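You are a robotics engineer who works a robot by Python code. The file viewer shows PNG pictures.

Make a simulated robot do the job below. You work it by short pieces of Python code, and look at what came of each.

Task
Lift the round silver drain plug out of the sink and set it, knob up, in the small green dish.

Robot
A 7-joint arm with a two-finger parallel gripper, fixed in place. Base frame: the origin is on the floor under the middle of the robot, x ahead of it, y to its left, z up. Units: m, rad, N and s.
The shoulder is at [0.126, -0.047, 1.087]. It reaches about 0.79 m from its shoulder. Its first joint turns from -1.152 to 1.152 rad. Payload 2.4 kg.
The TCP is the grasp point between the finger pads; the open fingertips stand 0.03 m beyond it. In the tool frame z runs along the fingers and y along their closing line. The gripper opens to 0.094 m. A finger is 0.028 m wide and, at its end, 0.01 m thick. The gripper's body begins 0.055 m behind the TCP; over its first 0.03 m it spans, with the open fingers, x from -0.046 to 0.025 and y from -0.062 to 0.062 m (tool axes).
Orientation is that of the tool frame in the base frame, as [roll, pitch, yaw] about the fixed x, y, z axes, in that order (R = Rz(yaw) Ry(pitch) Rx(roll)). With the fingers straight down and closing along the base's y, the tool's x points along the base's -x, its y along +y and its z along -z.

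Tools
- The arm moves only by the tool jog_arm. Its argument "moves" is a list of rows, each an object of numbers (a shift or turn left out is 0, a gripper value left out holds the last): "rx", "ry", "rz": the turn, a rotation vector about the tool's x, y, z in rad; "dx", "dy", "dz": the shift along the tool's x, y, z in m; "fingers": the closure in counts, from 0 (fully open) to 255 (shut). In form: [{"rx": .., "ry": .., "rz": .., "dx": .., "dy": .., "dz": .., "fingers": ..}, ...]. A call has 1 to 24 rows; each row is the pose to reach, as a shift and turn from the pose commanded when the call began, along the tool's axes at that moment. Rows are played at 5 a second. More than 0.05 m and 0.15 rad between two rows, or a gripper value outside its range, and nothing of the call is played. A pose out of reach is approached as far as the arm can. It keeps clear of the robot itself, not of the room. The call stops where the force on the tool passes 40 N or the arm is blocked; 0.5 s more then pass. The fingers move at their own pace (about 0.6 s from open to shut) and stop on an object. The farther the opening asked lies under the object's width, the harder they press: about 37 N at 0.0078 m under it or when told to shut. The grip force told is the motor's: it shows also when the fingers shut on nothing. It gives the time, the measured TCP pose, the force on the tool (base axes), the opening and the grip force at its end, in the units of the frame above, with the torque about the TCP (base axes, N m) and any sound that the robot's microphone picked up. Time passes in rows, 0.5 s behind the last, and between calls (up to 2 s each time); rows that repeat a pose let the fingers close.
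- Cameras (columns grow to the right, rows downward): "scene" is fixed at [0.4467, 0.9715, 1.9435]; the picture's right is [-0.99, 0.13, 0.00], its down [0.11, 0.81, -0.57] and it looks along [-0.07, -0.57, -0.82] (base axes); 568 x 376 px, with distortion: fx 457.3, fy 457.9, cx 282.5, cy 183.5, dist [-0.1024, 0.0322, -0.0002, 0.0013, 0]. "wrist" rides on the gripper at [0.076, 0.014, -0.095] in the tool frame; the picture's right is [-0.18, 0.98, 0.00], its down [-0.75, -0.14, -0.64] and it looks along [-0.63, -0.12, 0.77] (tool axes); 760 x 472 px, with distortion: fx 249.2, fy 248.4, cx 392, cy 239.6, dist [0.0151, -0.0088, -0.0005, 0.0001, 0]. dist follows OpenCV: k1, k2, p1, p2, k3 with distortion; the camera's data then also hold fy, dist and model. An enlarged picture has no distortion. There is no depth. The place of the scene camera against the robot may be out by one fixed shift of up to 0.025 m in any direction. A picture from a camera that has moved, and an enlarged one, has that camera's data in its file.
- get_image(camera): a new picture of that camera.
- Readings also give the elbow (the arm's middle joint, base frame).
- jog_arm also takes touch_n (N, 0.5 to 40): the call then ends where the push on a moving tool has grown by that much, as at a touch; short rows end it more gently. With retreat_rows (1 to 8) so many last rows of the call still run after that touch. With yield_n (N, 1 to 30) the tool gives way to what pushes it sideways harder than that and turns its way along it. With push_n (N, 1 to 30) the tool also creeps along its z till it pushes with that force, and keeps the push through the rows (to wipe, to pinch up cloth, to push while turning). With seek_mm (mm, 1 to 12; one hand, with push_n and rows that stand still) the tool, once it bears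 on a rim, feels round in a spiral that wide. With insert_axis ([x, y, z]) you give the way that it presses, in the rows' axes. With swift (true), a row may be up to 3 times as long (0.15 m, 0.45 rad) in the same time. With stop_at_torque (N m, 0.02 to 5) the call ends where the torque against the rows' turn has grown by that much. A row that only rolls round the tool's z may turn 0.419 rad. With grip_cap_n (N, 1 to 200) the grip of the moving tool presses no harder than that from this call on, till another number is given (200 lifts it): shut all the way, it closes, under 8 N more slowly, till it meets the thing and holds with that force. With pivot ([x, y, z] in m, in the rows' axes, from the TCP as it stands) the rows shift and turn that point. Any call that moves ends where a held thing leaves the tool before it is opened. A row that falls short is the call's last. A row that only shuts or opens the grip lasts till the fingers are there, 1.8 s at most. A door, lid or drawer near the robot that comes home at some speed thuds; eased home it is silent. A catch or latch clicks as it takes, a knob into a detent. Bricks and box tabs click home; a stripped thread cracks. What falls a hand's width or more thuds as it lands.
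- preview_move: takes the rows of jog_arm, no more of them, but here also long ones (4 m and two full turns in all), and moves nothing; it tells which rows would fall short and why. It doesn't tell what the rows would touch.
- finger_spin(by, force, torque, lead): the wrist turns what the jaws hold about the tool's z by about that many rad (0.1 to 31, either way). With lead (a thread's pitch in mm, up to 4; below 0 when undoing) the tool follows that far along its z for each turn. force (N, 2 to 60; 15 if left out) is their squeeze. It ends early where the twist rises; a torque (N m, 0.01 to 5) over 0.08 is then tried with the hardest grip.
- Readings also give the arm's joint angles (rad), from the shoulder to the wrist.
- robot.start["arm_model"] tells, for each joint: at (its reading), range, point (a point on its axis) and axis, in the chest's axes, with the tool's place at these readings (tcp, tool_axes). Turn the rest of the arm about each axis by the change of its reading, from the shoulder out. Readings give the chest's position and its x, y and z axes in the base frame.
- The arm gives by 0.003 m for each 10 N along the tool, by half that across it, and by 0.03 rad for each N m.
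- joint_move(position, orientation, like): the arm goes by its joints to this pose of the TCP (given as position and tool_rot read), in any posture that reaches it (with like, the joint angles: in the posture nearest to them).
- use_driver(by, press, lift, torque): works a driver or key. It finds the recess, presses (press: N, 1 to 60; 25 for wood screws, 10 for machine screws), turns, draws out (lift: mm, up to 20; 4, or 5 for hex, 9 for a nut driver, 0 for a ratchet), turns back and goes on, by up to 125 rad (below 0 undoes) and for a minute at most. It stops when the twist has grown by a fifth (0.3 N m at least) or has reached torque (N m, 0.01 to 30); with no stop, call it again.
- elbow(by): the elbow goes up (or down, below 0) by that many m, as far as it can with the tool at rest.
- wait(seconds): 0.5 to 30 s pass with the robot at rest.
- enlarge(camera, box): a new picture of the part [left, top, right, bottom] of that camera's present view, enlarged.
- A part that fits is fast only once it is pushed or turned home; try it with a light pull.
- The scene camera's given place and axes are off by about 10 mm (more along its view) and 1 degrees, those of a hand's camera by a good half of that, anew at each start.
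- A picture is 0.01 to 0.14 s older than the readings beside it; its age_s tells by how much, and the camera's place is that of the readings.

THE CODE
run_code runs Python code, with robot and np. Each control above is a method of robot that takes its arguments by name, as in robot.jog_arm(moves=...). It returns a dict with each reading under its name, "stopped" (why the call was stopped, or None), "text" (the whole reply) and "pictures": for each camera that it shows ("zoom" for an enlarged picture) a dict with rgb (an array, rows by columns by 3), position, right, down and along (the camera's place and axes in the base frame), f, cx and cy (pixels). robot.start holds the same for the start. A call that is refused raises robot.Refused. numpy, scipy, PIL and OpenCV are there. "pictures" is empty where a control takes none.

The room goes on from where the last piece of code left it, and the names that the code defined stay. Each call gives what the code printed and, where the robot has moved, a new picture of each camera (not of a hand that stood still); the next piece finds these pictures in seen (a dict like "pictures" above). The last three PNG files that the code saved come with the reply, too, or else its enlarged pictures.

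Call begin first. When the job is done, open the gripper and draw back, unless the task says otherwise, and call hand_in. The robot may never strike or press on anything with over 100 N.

Request:
begin()

```text
The code runs in /workdir/runs/start0.
time_s: 0.0
position: [0.3985, 0.0718, 1.1687]
tool_rot: [-3.14, 0.0, -3.141]
ft_force: [0.9, 0.0, 0.4]
ft_torque: [0.01, -0.03, -0.03]
gripper_width: 0.0942
grasp_force: 0.2
joint angles: [0.358, -0.77, 0.016, 1.815, 0.0, 1.311, 0.412]
elbow: [0.1534, -0.0317, 1.4134]
chest position: [-0.0002, 0.0004, 1.1203]
chest axes: [[1.0, 0.0, 0.0], [0.0, 1.0, 0.0], [0.0, 0.0, 1.0]]
at 0 s; pictures: scene, wrist
```

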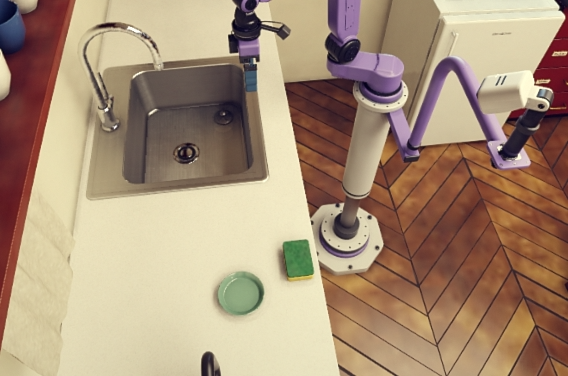

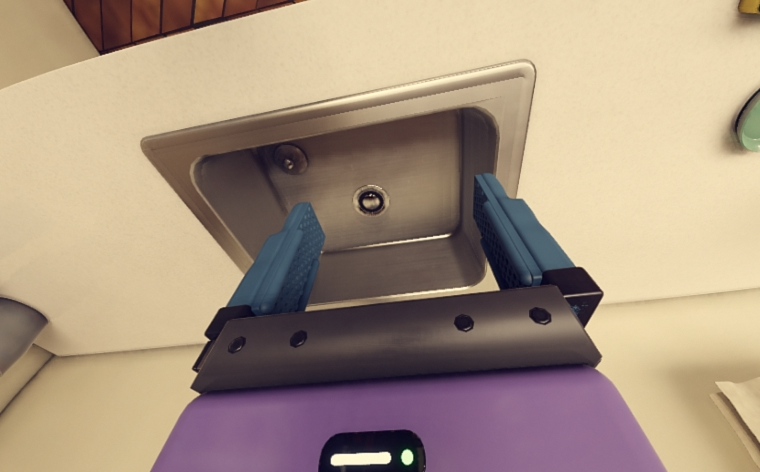

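```python
import json
from PIL import Image
def show(d):
    for k,v in d.items():
        if k=='pictures':
            for c,p in v.items():
                print(c,{a:(b if a!='rgb' else b.shape) for a,b in p.items()})
        else: print(k,':',v)
show(robot.start)
r=robot.enlarge(camera='scene',box=[160,90,260,180]); Image.fromarray(r['pictures']['zoom']['rgb']).save('a.png'); show(r)
z1=r['pictures']['zoom']
r=robot.enlarge(camera='wrist',box=[255,125,405,225]); Image.fromarray(r['pictures']['zoom']['rgb']).save('b.png')
z2=r['pictures']['zoom']
r=robot.enlarge(camera='scene',box=[200,230,330,330]); Image.fromarray(r['pictures']['zoom']['rgb']).save('c.png')
z3=r['pictures']['zoom']
```

```text
stopped : None
text : time_s: 0.0
position: [0.3985, 0.0718, 1.1687]
tool_rot: [-3.14, 0.0, -3.141]
ft_force: [0.9, 0.0, 0.4]
ft_torque: [0.01, -0.03, -0.03]
gripper_width: 0.0942
grasp_force: 0.2
joint angles: [0.358, -0.77, 0.016, 1.815, 0.0, 1.311, 0.412]
elbow: [0.1534, -0.0317, 1.4134]
chest position: [-0.0002, 0.0004, 1.1203]
chest axes: [[1.0, 0.0, 0.0], [0.0, 1.0, 0.0], [0.0, 0.0, 1.0]]
time_s : 0.0
position : [0.3985, 0.0718, 1.1687]
tool_rot : [-3.14, 0.0, -3.141]
ft_force : [0.9, 0.0, 0.4]
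ft_torque : [0.01, -0.03, -0.03]
gripper_width : 0.0942
grasp_force : 0.2
joint angles : [0.358, -0.77, 0.016, 1.815, 0.0, 1.311, 0.412]
elbow : [0.1534, -0.0317, 1.4134]
chest position : [-0.0002, 0.0004, 1.1203]
chest axes : [[1.0, 0.0, 0.0], [0.0, 1.0, 0.0], [0.0, 0.0, 1.0]]
scene {'position': array([0.4467, 0.9715, 1.9435]), 'right': array([-0.9915,  0.13  ,  0.    ]), 'down': array([ 0.1067,  0.8137, -0.5714]), 'along': array([-0.0743, -0.5665, -0.8207]), 'f': 457.3, 'cx': 282.5, 'cy': 183.5, 'fy': 457.9, 'dist': array([-0.1024,  0.0322, -0.0002,  0.0013,  0.    ]), 'model': 'radial', 'age_s': 0.06, 'rgb': (376, 568, 3)}
wrist {'position': array([0.3202, 0.0877, 1.2635]), 'right': array([ 1.818e-01,  9.833e-01, -2.000e-04]), 'down': array([ 0.7547, -0.1394,  0.6411]), 'along': array([ 0.6304, -0.1168, -0.7674]), 'f': 249.2, 'cx': 392.0, 'cy': 239.6, 'fy': 248.4, 'dist': array([ 0.0151, -0.0088, -0.0005,  0.0001,  0.    ]), 'model': 'radial', 'age_s': 0.023, 'rgb': (472, 760, 3)}
arm_model : {'at': [0.35709, -0.76899, 0.01518, 1.81584, -0.00017, 1.31057, 0.41207], 'range': [[-1.11701, 1.11701], [-2.25147, 2.25147], [-1.46608, 2.05949], [0.03491, 2.56563], [-2.86234, 2.86234], [-2.00713, 2.00713], [-3.00197, 3.00197]], 'point': [[0.0, 0.0, -0.113], [0.1255, -0.0468, -0.033], [0.1255, -0.0468, 0.0], [0.1539, -0.0345, 0.2908], [0.2363, 0.0015, 0.2942], [0.3981, 0.0723, 0.2472], [0.3981, 0.0723, 0.1842]], 'axis': [[0.0, 0.0, -1.0], [0.0, 0.0, -1.0], [-0.4004, 0.9163, 0.0], [-0.4004, 0.9163, 0.0], [0.8855, 0.3869, -0.2573], [-0.4004, 0.9163, -0.0001], [0.0001, -0.0001, -1.0]], 'slides': [False, False, False, False, False, False, False], 'tcp': [0.3982, 0.0723, 0.0492], 'tool_axes': [[-1.0, 0.0, -0.0001], [0.0, 1.0, -0.0001], [0.0001, -0.0001, -1.0]]}
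stopped : None
text : 4.14 times; it has an f, cx and cy of its own
4.14 times; it has an f, cx and cy of its own : 
zoom {'position': array([0.4467, 0.9715, 1.9435]), 'right': array([-0.9915,  0.13  ,  0.    ]), 'down': array([ 0.1067,  0.8137, -0.5714]), 'along': array([-0.0743, -0.5665, -0.8207]), 'f': 1892.0, 'cx': 587.0, 'cy': 390.7, 'age_s': 0.06, 'rgb': (377, 568, 3)}
at 0 s; pictures: a.png, b.png, c.png
```

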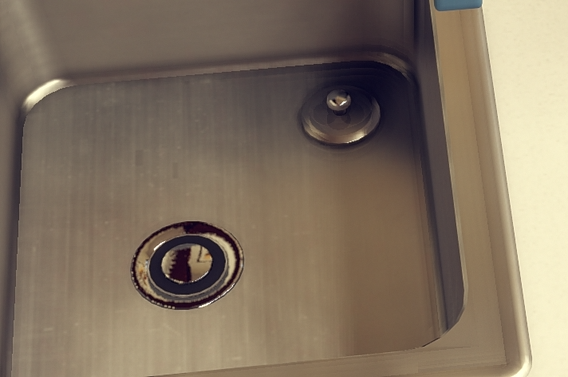

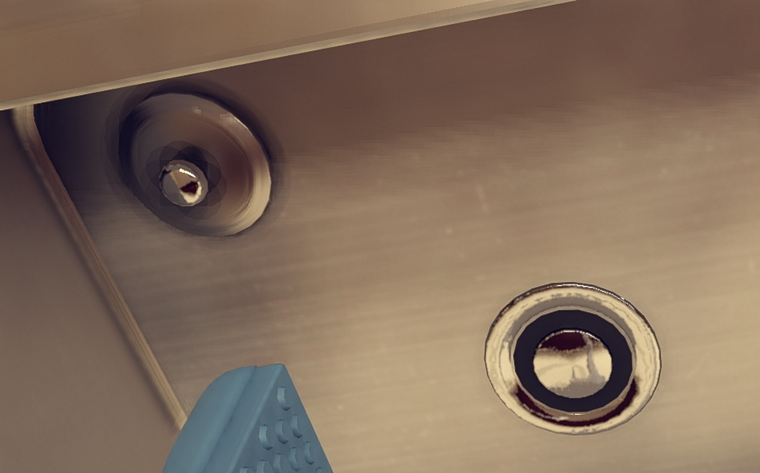

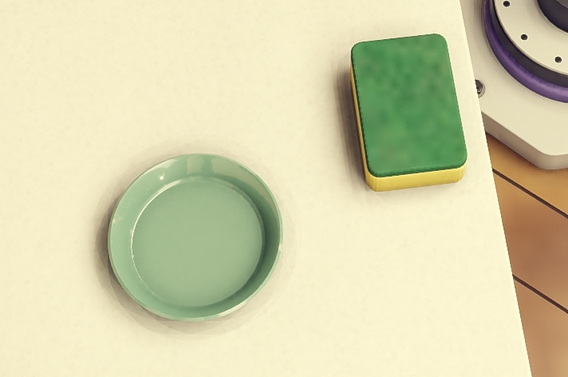

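```python
import cv2
from scipy.spatial.transform import Rotation as Rot
np.set_printoptions(precision=4,suppress=True)
def ray(p,u,v):
    fy=p.get('fy',p['f'])
    K=np.array([[p['f'],0,p['cx']],[0,fy,p['cy']],[0,0,1.]])
    d=np.array(p.get('dist',np.zeros(5)),float)
    x,y=cv2.undistortPoints(np.array([[[u,v]]],float),K,d)[0,0]
    D=x*np.array(p['right'])+y*np.array(p['down'])+np.array(p['along'])
    return np.array(p['position']),D/np.linalg.norm(D)
def tri(*rs):
    A=np.zeros((3,3));b=np.zeros(3)
    for o,d in rs:
        M=np.eye(3)-np.outer(d,d);A+=M;b+=M@o
    X=np.linalg.solve(A,b)
    return X,[round(float(np.linalg.norm(np.cross(X-o,d))),4) for o,d in rs]
def onz(r,z):
    o,d=r;return o+d*(z-o[2])/d[2]
def proj(p,X):
    X=np.array(X)-p['position'];c=np.array([X@p['right'],X@p['down'],X@p['along']])
    K=np.array([[p['f'],0,p['cx']],[0,p.get('fy',p['f']),p['cy']],[0,0,1.]])
    return cv2.projectPoints(c[None],np.zeros(3),np.zeros(3),K,np.array(p.get('dist',np.zeros(5)),float))[0].ravel()
S0=robot.start['pictures']['scene'];W0=robot.start['pictures']['wrist']
print('knob',tri(ray(z1,339,100),ray(z2,184,183)))
print('disc',tri(ray(z1,340,116),ray(z2,200,164)))
print('drain',tri(ray(z1,187,264),ray(z2,573,360)))
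print('rim near-left',tri(ray(S0,268,180),ray(W0,535,60)))
print('rim near-right',tri(ray(S0,252,55),ray(W0,140,138)))
print('dish',tri(ray(S0,241,293),ray(W0,765,120)))
Image.fromarray(S0['rgb']).resize((1704,1128),Image.LANCZOS).save('a.png')
Image.fromarray(W0['rgb']).resize((1520,944),Image.LANCZOS).save('b.png')
```

```text
knob (array([ 0.5037, -0.1777,  0.746 ]), [0.0093, 0.0093])
disc (array([ 0.5038, -0.176 ,  0.7273]), [0.0104, 0.0104])
drain (array([ 0.6383, -0.0277,  0.7278]), [0.0094, 0.0094])
rim near-left (array([0.3836, 0.243 , 0.9099]), [0.008, 0.008])
rim near-right (array([ 0.3802, -0.3208,  0.8753]), [0.0103, 0.0103])
dish (array([0.4936, 0.5593, 0.9119]), [0.0016, 0.0016])
at 0 s; pictures: a.png, b.png
```

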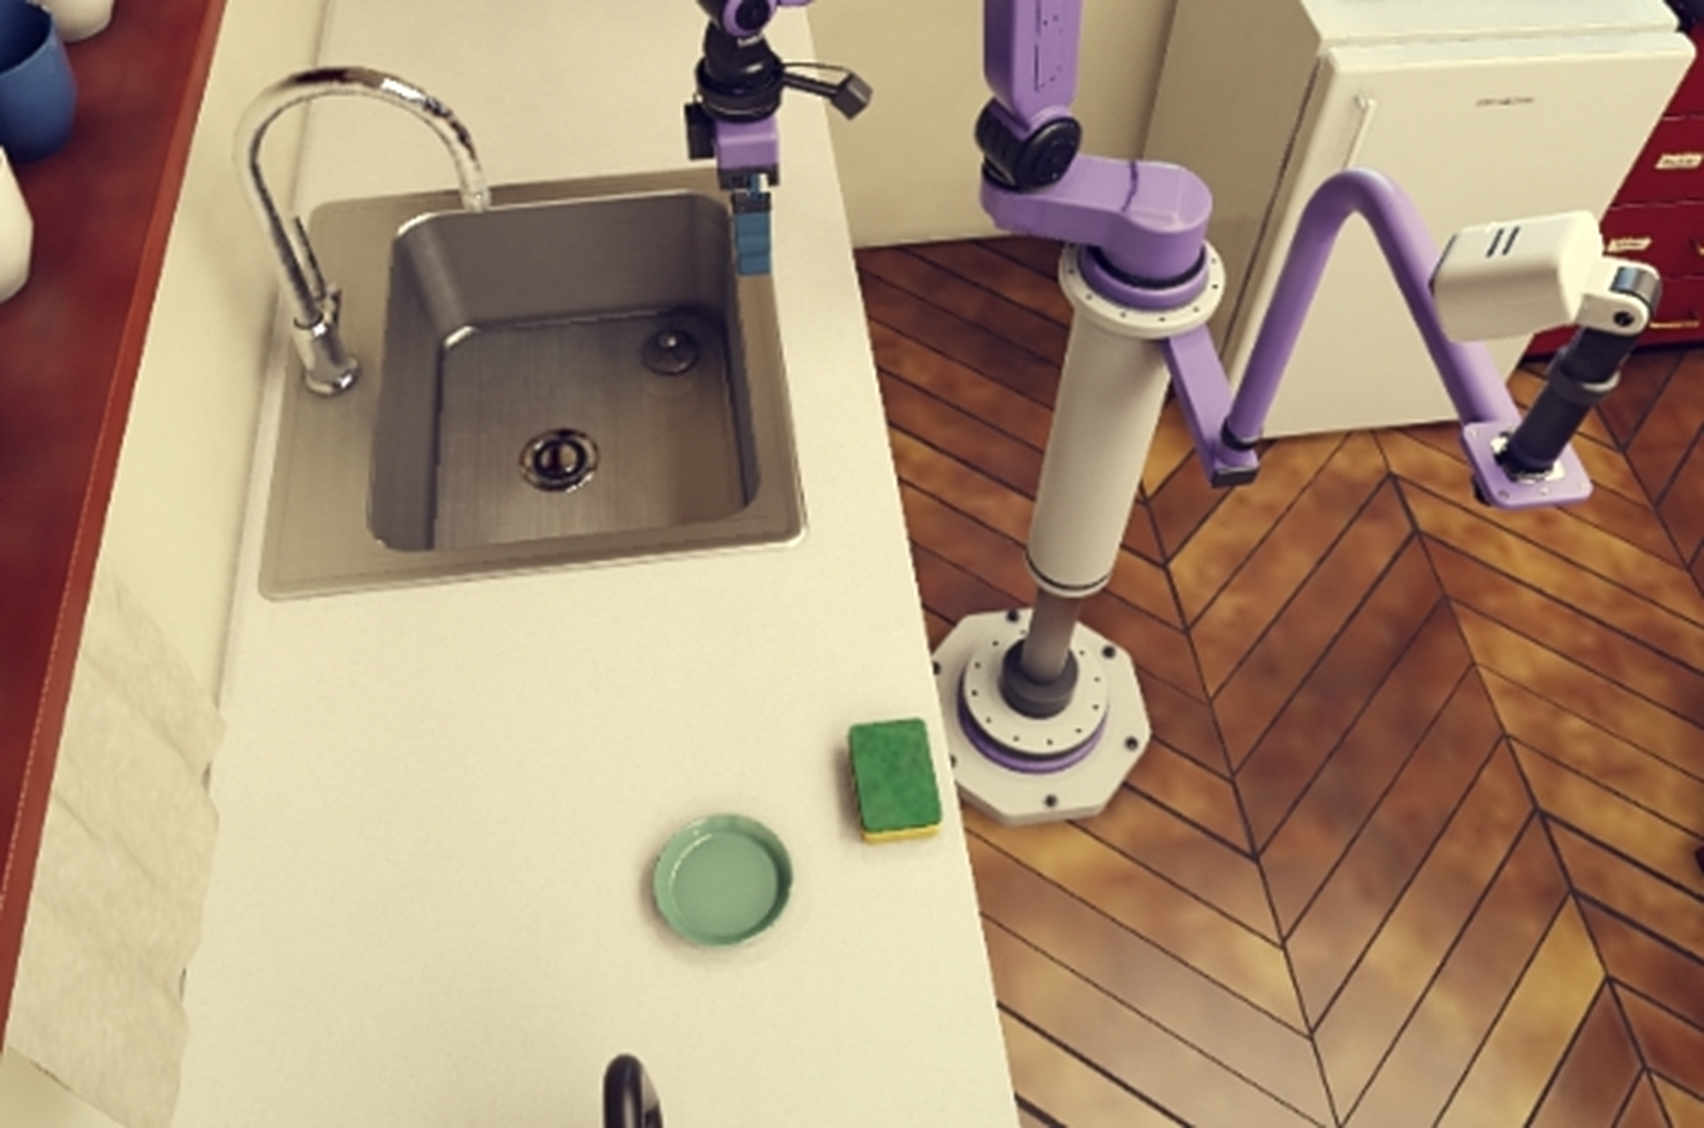

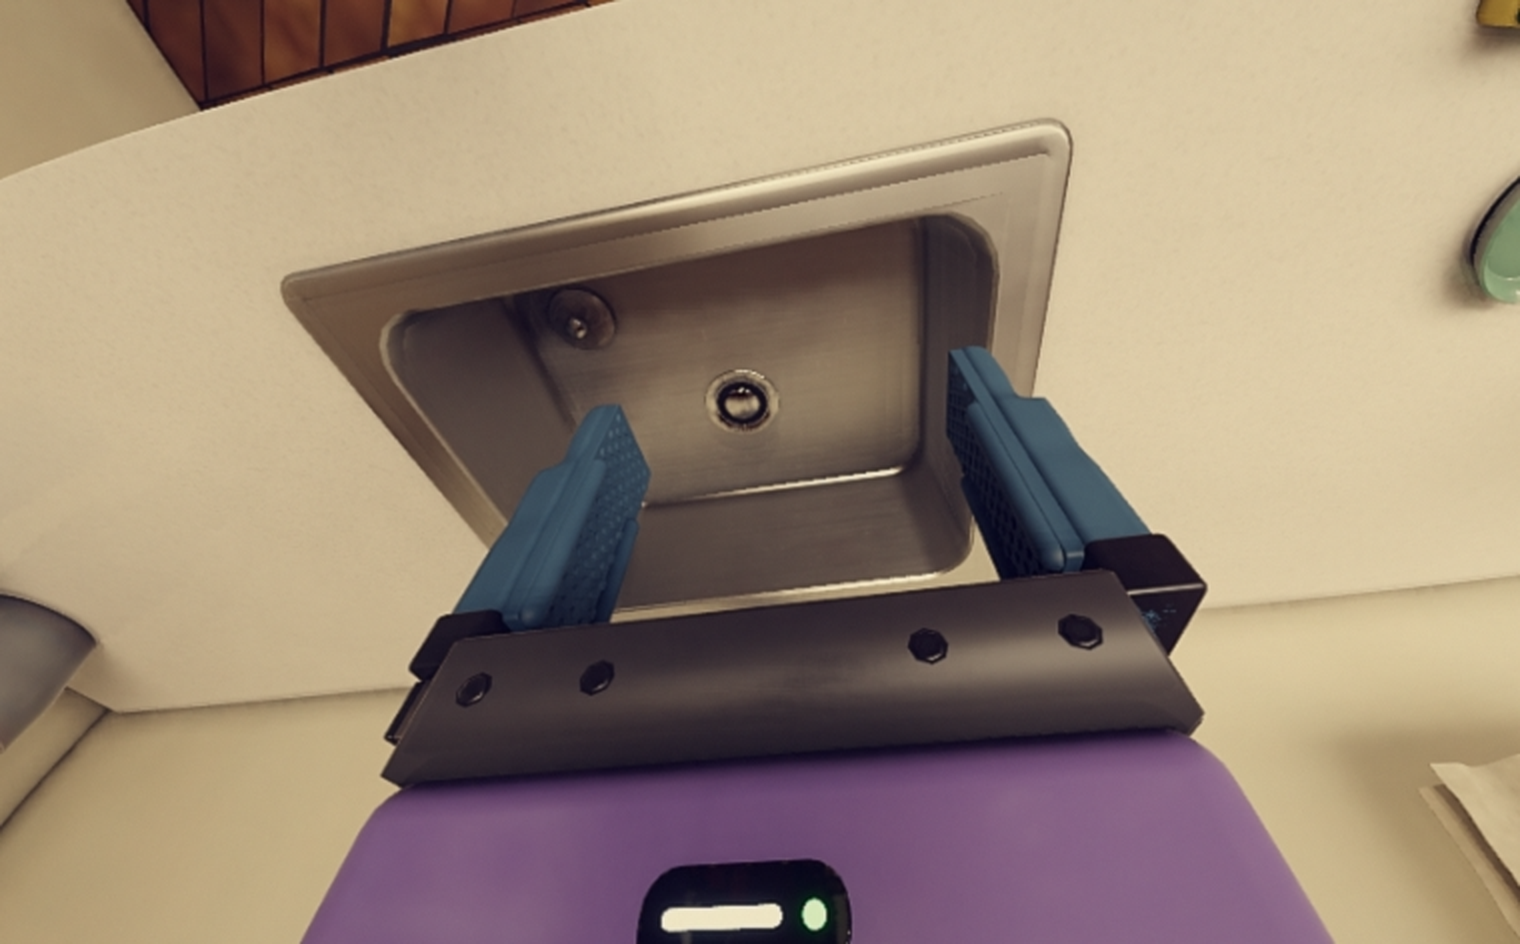

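```python
last=dict(robot.start)
def pose(r=None):
    r=r or last
    return np.array(r['position'],float),Rot.from_euler('xyz',r['tool_rot'])
R0=Rot.from_matrix(np.diag([-1.,1,-1]))
def down(yaw_deg): return Rot.from_euler('z',yaw_deg,degrees=True)*R0
def rows_to(P,R=None,step=0.03,astep=0.12,fingers=None,frm=None):
    p0,r0=frm or pose()
    if R is None: R=r0
    d=r0.inv().apply(np.array(P)-p0); rv=(r0.inv()*R).as_rotvec()
    n=int(max(1,np.ceil(np.linalg.norm(d)/step),np.ceil(np.linalg.norm(rv)/astep)))
    rows=[]
    for i in range(1,n+1):
        a=i/n
        row=dict(dx=d[0]*a,dy=d[1]*a,dz=d[2]*a,rx=rv[0]*a,ry=rv[1]*a,rz=rv[2]*a)
        row={k:float(v) for k,v in row.items()}
        if fingers is not None: row['fingers']=fingers
        rows.append(row)
    return rows
def brief(r):
    print({k:r.get(k) for k in ['time_s','stopped','position','tool_rot','ft_force','ft_torque','gripper_width','grasp_force','joint angles','elbow']})
    known=('time_s','position','tool_rot','ft_force','ft_torque','gripper_width','grasp_force','joint angles','elbow','chest')
    for l in r['text'].splitlines():
        if not l.startswith(known): print('  >',l)
def go(P,R=None,step=0.03,astep=0.12,fingers=None,**kw):
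    global last
    rows=rows_to(P,R,step,astep,fingers)
    assert len(rows)<=24,len(rows)
    r=robot.jog_arm(moves=rows,**kw); last=r; brief(r); return r
views=[]
def snap(name=None):
    p=robot.get_image(camera='wrist')['pictures']['wrist']; views.append(p)
    if name: Image.fromarray(p['rgb']).resize((1520,944),Image.LANCZOS).save(name)
    print('view',len(views)-1,p['position'])
    return p
print(robot.preview_move(moves=rows_to([0.52,-0.12,1.12],down(0)))['text'])
go([0.52,-0.12,1.12],down(0))
W1=snap('a.png')
```

```text
every row is in reach
{'time_s': 2.2, 'stopped': None, 'position': [0.5182, -0.1207, 1.1222], 'tool_rot': [-3.14, 0.0, -3.141], 'ft_force': [-0.4, 0.0, -0.6], 'ft_torque': [-0.01, -0.01, 0.0], 'gripper_width': 0.0942, 'grasp_force': 0.1, 'joint angles': [0.592, -0.478, 0.433, 1.44, 0.0, 1.269, -0.115], 'elbow': [0.2577, -0.091, 1.3718]}
  > joints allow a turn about the tool's z of: [3.316, -2.967]
view 0 [ 0.4421 -0.1071  1.2144]
at 2 s; pictures: scene, wrist, a.png
```

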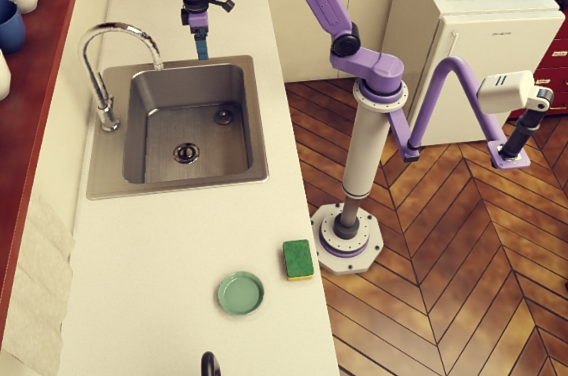

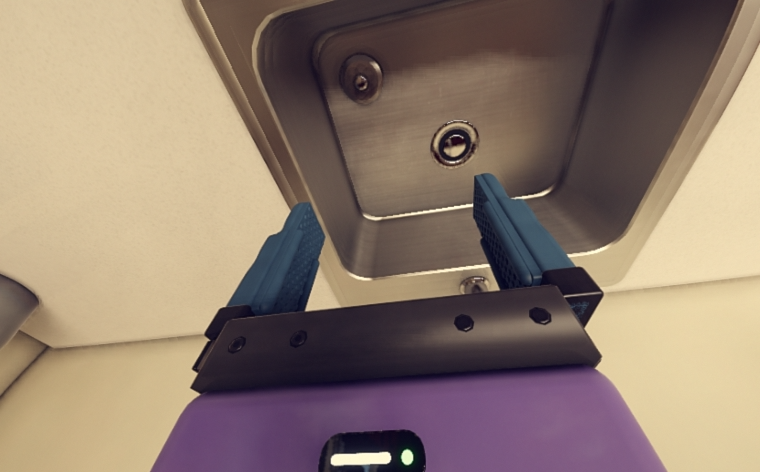

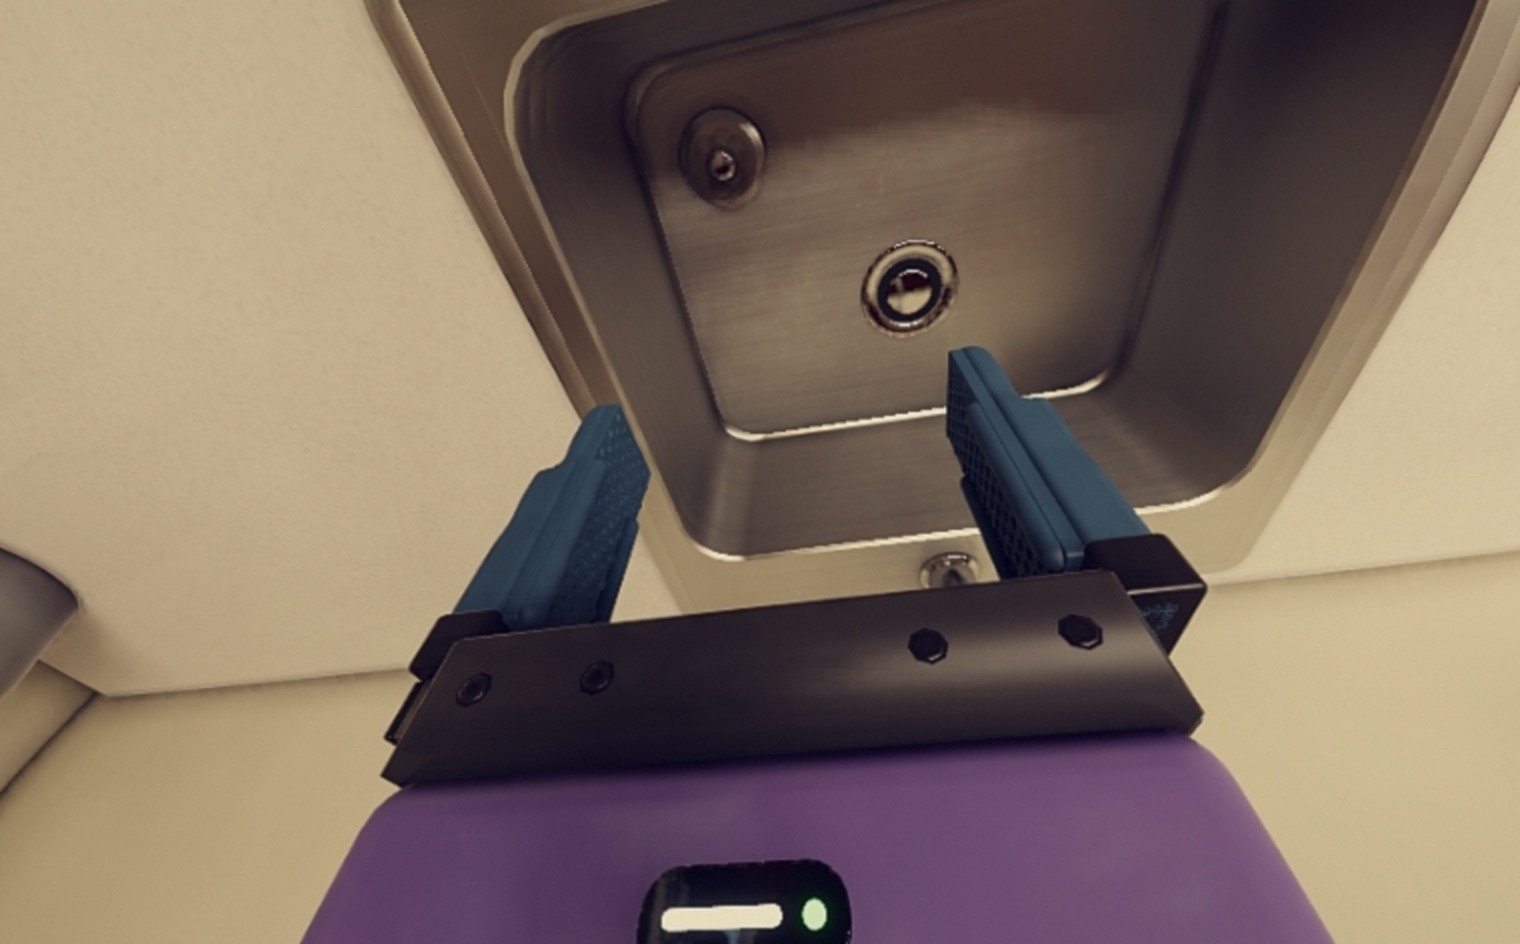

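```python
print('knob',tri(ray(W1,361,82),ray(z2,184,183)))
print('drain',tri(ray(W1,454.5,145),ray(z2,573,360)))
print('drain scene',tri(ray(W1,454.5,145),ray(z1,187,264)))
print('faucet base',tri(ray(S0,110,125),ray(W1,475,286)))
for y in (-0.1,-0.05,0,0.05):
    o,d=ray(S0,159,68); print('spout',o+d*(y-o[1])/d[1]);
    o,d=ray(S0,112,23); print('top',o+d*(y-o[1])/d[1])
for z in (0.9,):
    for n,(u,v) in dict(a=(600,22),b=(540,42),c=(510,80),d=(510,140),e=(600,360),f=(690,540),g=(900,540),h=(1250,470),i=(1400,170)).items():
        print(n,onz(ray(W1,u/2,v/2),z))
for n,(u,v) in dict(a=(680,55),b=(628,100),c=(680,290),d=(720,420),e=(900,415),f=(1160,250)).items():
        print(n,onz(ray(W1,u/2,v/2),0.73))
r=robot.enlarge(camera='wrist',box=[300,30,430,120]);z4=r['pictures']['zoom']
r=robot.enlarge(camera='scene',box=[130,0,280,100])
```

```text
knob (array([ 0.493 , -0.1663,  0.7549]), [0.0009, 0.0009])
drain (array([ 0.6272, -0.0209,  0.7327]), [0.0011, 0.0011])
drain scene (array([ 0.6353, -0.0228,  0.7387]), [0.009, 0.009])
faucet base (array([ 0.8462, -0.0225,  0.9082]), [0.0071, 0.0071])
spout [ 0.6718 -0.1     1.0517]
top [ 0.7619 -0.1     1.2189]
spout [ 0.6613 -0.05    1.0933]
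top [ 0.7472 -0.05    1.2527]
spout [0.6508 0.     1.1349]
top [0.7324 0.     1.2865]
spout [0.6403 0.05   1.1765]
top [0.7177 0.05   1.3203]
a [ 0.4129 -0.1881  0.9   ]
b [ 0.4143 -0.2188  0.9   ]
c [ 0.4246 -0.2401  0.9   ]
d [ 0.4471 -0.2531  0.9   ]
e [ 0.5726 -0.2592  0.9   ]
f [ 0.7561 -0.2532  0.9   ]
g [ 0.7916 -0.0644  0.9   ]
h [0.7605 0.2152 0.9   ]
i [0.547  0.2134 0.9   ]
a [ 0.4249 -0.1814  0.73  ]
b [ 0.4428 -0.2291  0.73  ]
c [ 0.5887 -0.2357  0.73  ]
d [ 0.739  -0.2373  0.73  ]
e [ 0.7704 -0.0335  0.73  ]
f [0.6355 0.2052 0.73  ]
at 2 s; pictures: 009_zoom.png, 010_zoom.png
```

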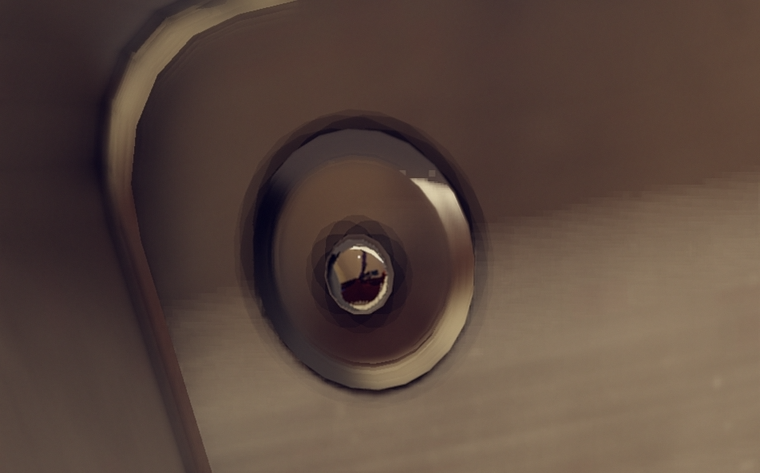

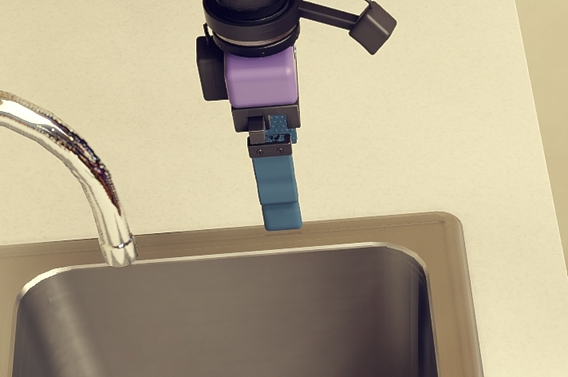

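```python
go([0.495,-0.166,1.08],down(0))
go([0.495,-0.166,1.08],down(-90),astep=0.12)
W2=snap('a.png')
r=robot.enlarge(camera='scene',box=[140,0,280,100]); Image.fromarray(r['pictures']['zoom']['rgb']).resize((1136,754)).save('b.png'); z5=r['pictures']['zoom']
```

```text
{'time_s': 3.3, 'stopped': None, 'position': [0.4955, -0.1663, 1.0783], 'tool_rot': [-3.14, 0.0, -3.141], 'ft_force': [-0.8, -0.7, -0.3], 'ft_torque': [0.01, 0.01, 0.0], 'gripper_width': 0.0942, 'grasp_force': 0.1, 'joint angles': [0.677, -0.473, 0.44, 1.593, 0.002, 1.108, -0.206], 'elbow': [0.2506, -0.1168, 1.3715]}
  > joints allow a turn about the tool's z of: [3.316, -2.793]
{'time_s': 6.5, 'stopped': None, 'position': [0.4961, -0.1644, 1.0798], 'tool_rot': [-3.14, -0.006, 1.567], 'ft_force': [0.3, -0.4, -0.3], 'ft_torque': [0.0, 0.03, 0.0], 'gripper_width': 0.0942, 'grasp_force': 0.1, 'joint angles': [0.532, -0.279, 0.415, 1.627, 0.007, 1.103, 1.319], 'elbow': [0.2518, -0.1038, 1.3771]}
  > joints allow a turn about the tool's z of: [1.745, -4.363]
view 1 [ 0.5095 -0.0886  1.1743]
at 6 s; pictures: scene, wrist, a.png, b.png
```

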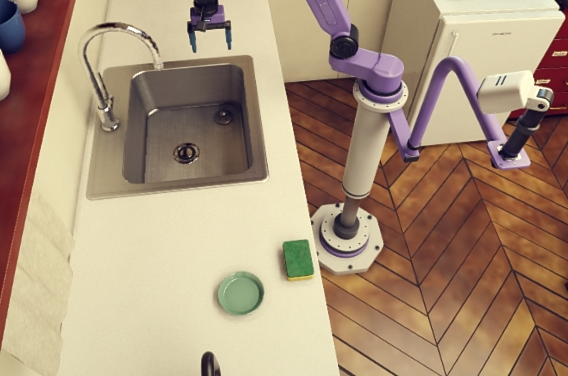

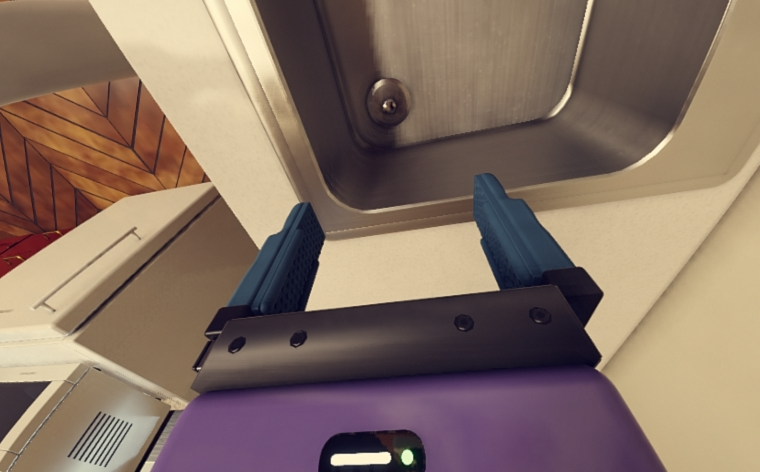

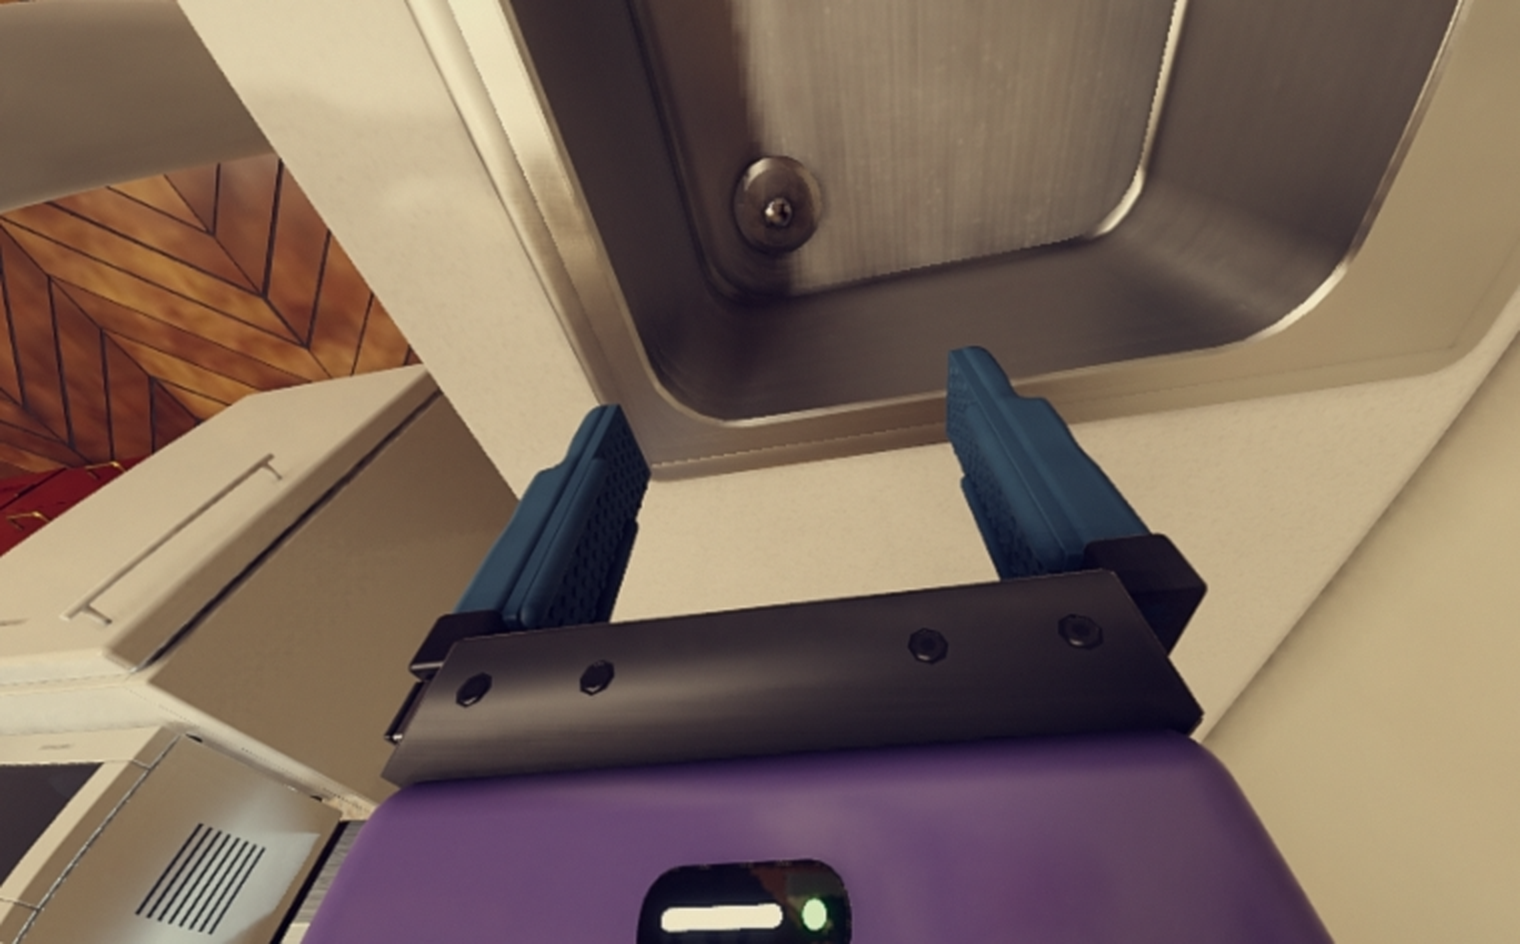

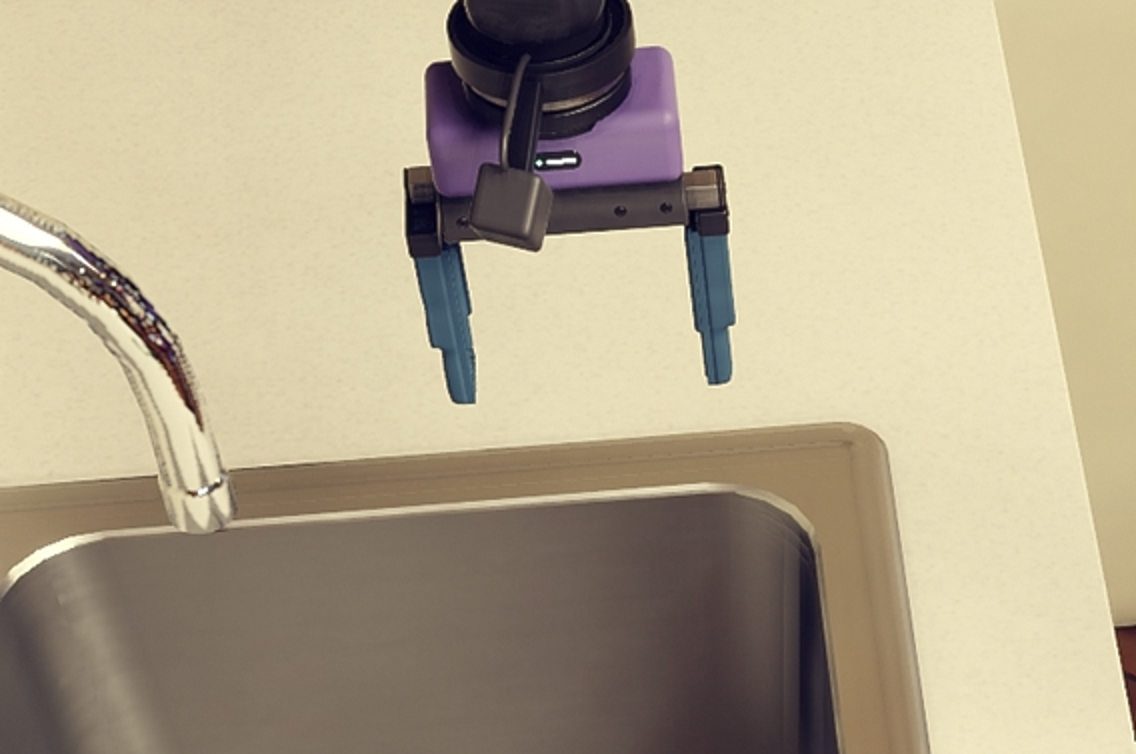

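```python
r=robot.enlarge(camera='wrist',box=[330,60,450,140]);z6=r['pictures']['zoom']; Image.fromarray(z6['rgb']).save('a.png')
print('knob',tri(ray(W1,361,82),ray(z2,184,183),ray(W2,389.5,106)))
for n,(u,v) in dict(a=(512,10),b=(580,200),c=(645,350),d=(680,405),e=(740,422),f=(900,398),g=(1200,350)).items():
    print(n,onz(ray(W2,u/2,v/2),0.9),onz(ray(W2,u/2,v/2),0.92))
for n,(u,v) in dict(a=(640,20),b=(690,200),c=(720,280),d=(790,295),e=(1000,252)).items():
    print(n,onz(ray(W2,u/2,v/2),0.733))
go([0.515,-0.15,0.96],down(-90),fingers=130)
W3=snap('b.png')
r=robot.enlarge(camera='wrist',box=[310,70,450,170]);z7=r['pictures']['zoom']; Image.fromarray(z7['rgb']).save('c.png')
```

```text
knob (array([ 0.4918, -0.1674,  0.7571]), [0.0026, 0.0015, 0.0038])
a [ 0.4057 -0.0515  0.9   ] [ 0.4133 -0.0542  0.92  ]
b [ 0.4026 -0.1196  0.9   ] [ 0.4104 -0.1174  0.92  ]
c [ 0.4053 -0.1994  0.9   ] [ 0.4129 -0.1913  0.92  ]
d [ 0.4136 -0.2389  0.9   ] [ 0.4206 -0.228   0.92  ]
e [ 0.4479 -0.2585  0.9   ] [ 0.4524 -0.2461  0.92  ]
f [ 0.5511 -0.2599  0.9   ] [ 0.548  -0.2474  0.92  ]
g [ 0.7243 -0.2604  0.9   ] [ 0.7086 -0.2478  0.92  ]
a [ 0.4217 -0.049   0.733 ]
b [ 0.422  -0.1543  0.733 ]
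c [ 0.4287 -0.2176  0.733 ]
d [ 0.4857 -0.2414  0.733 ]
e [ 0.6633 -0.2394  0.733 ]
{'time_s': 7.9, 'stopped': None, 'position': [0.5149, -0.1494, 0.9577], 'tool_rot': [3.141, -0.001, 1.571], 'ft_force': [-0.2, 0.4, -0.5], 'ft_torque': [-0.01, -0.03, 0.02], 'gripper_width': 0.0463, 'grasp_force': 0.1, 'joint angles': [0.49, -0.276, 0.67, 1.71, 0.0, 0.761, 1.354], 'elbow': [0.3156, -0.1069, 1.3307]}
  > joints allow a turn about the tool's z of: [1.745, -4.363]
view 2 [ 0.5288 -0.0729  1.0504]
at 8 s; pictures: scene, wrist, a.png, b.png, c.png
```

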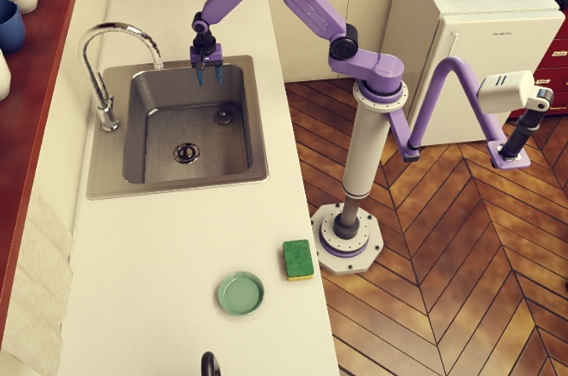

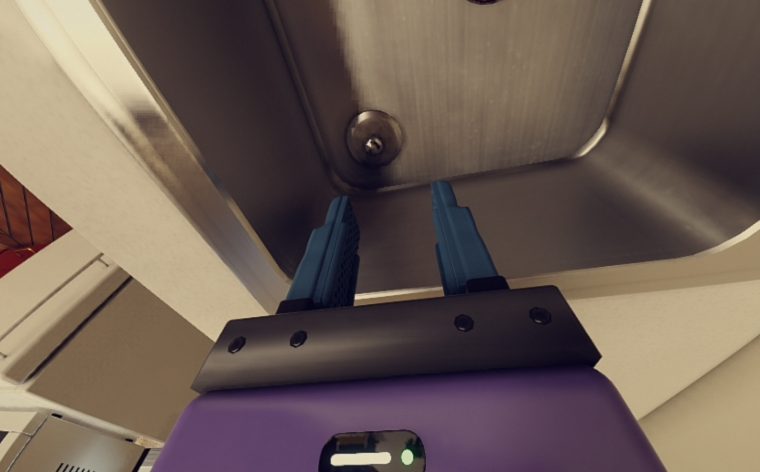

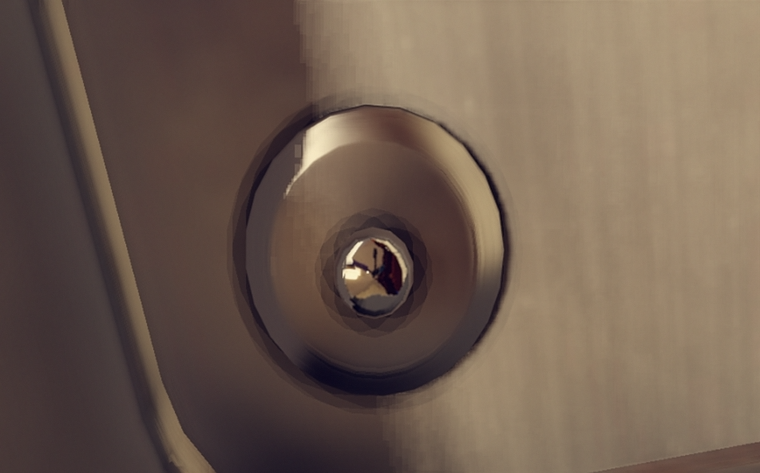

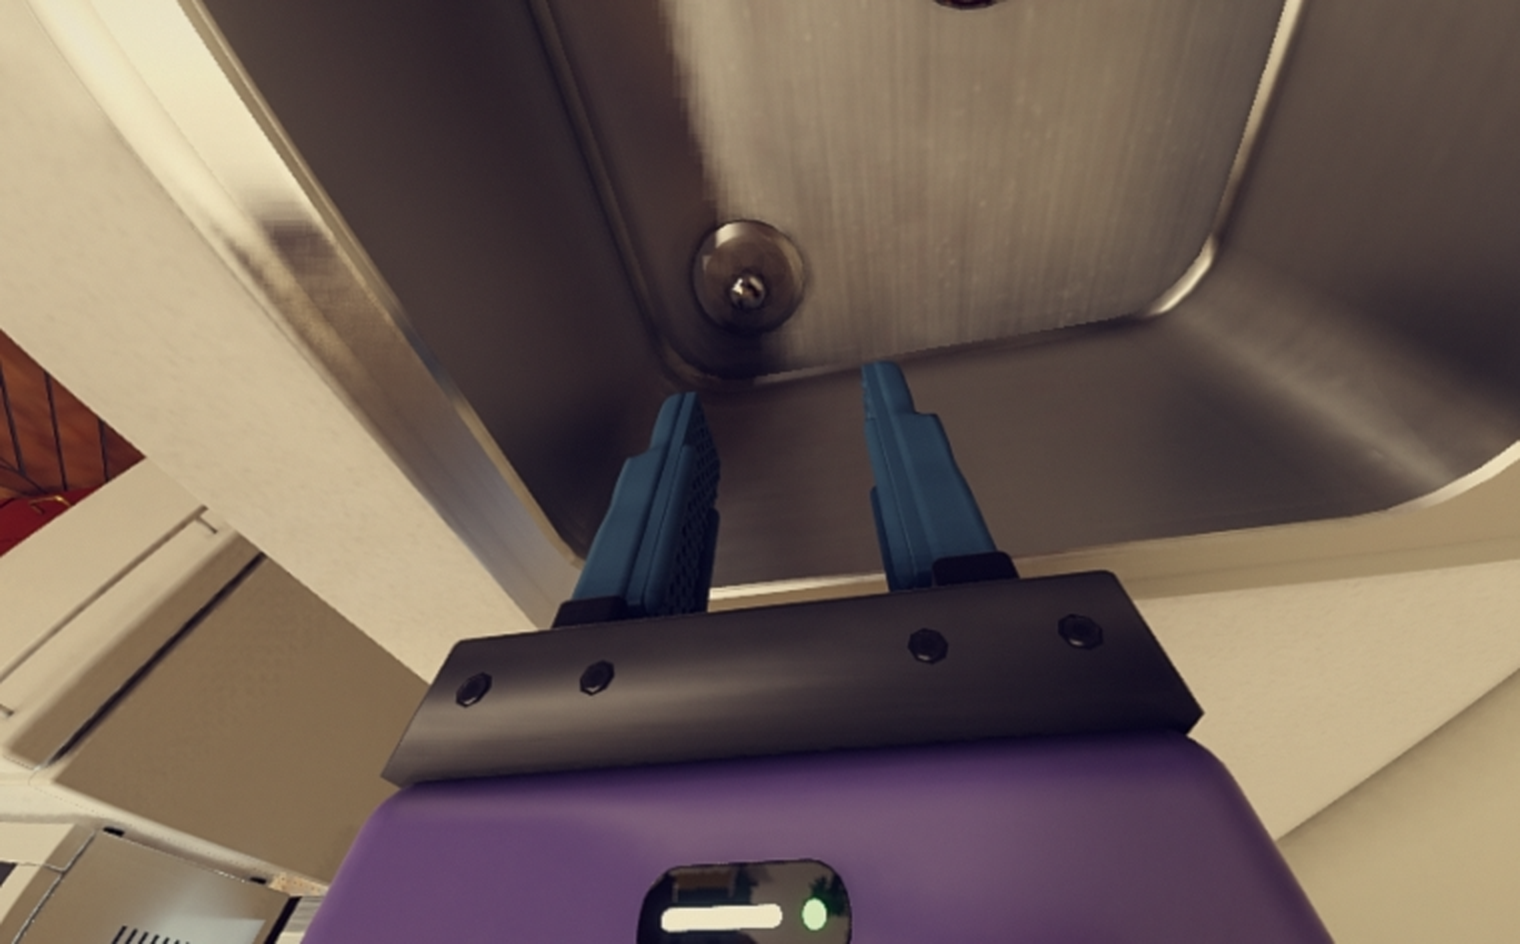

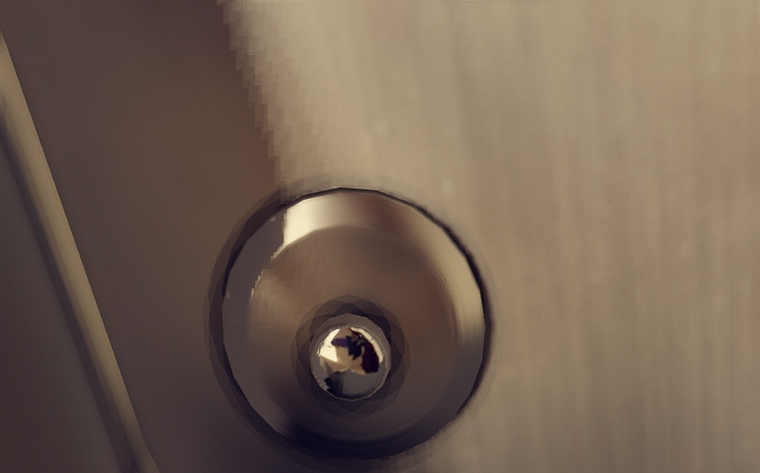

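```python
print('knob',tri(ray(z4,360,277),ray(z2,184,183),ray(z6,375,273),ray(z7,351,359)))
go([0.51,-0.08,0.94],down(-90))
go([0.51,-0.08,0.81],down(-90),step=0.02)
W4=snap('b.png')
u,v=proj(W4,[0.491,-0.168,0.75]);print(u,v)
r=robot.enlarge(camera='wrist',box=[int(u-70),int(v-45),int(u+70),int(v+45)]);z8=r['pictures']['zoom']; Image.fromarray(z8['rgb']).save('c.png')
```

```text
knob (array([ 0.4911, -0.1672,  0.7614]), [0.0039, 0.0033, 0.0034, 0.0024])
{'time_s': 8.8, 'stopped': None, 'position': [0.5092, -0.08, 0.9416], 'tool_rot': [3.14, 0.001, 1.573], 'ft_force': [0.5, -0.6, -0.6], 'ft_torque': [-0.01, -0.04, 0.01], 'gripper_width': 0.0463, 'grasp_force': 0.0, 'joint angles': [0.393, -0.319, 0.656, 1.819, -0.002, 0.667, 1.497], 'elbow': [0.3214, -0.0641, 1.3341]}
  > joints allow a turn about the tool's z of: [1.571, -4.538]
{'time_s': 10.6, 'stopped': None, 'position': [0.5099, -0.0802, 0.8107], 'tool_rot': [3.14, -0.001, 1.571], 'ft_force': [-1.2, 0.3, 0.3], 'ft_torque': [-0.01, 0.01, -0.01], 'gripper_width': 0.0463, 'grasp_force': 0.0, 'joint angles': [0.374, -0.29, 1.026, 1.738, 0.002, 0.375, 1.485], 'elbow': [0.3891, -0.0716, 1.2468]}
  > joints allow a turn about the tool's z of: [1.571, -4.538]
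view 3 [ 0.5239 -0.0052  0.9041]
389.2113787855188 271.2531776094625
at 11 s; pictures: scene, wrist, b.png, c.png
```

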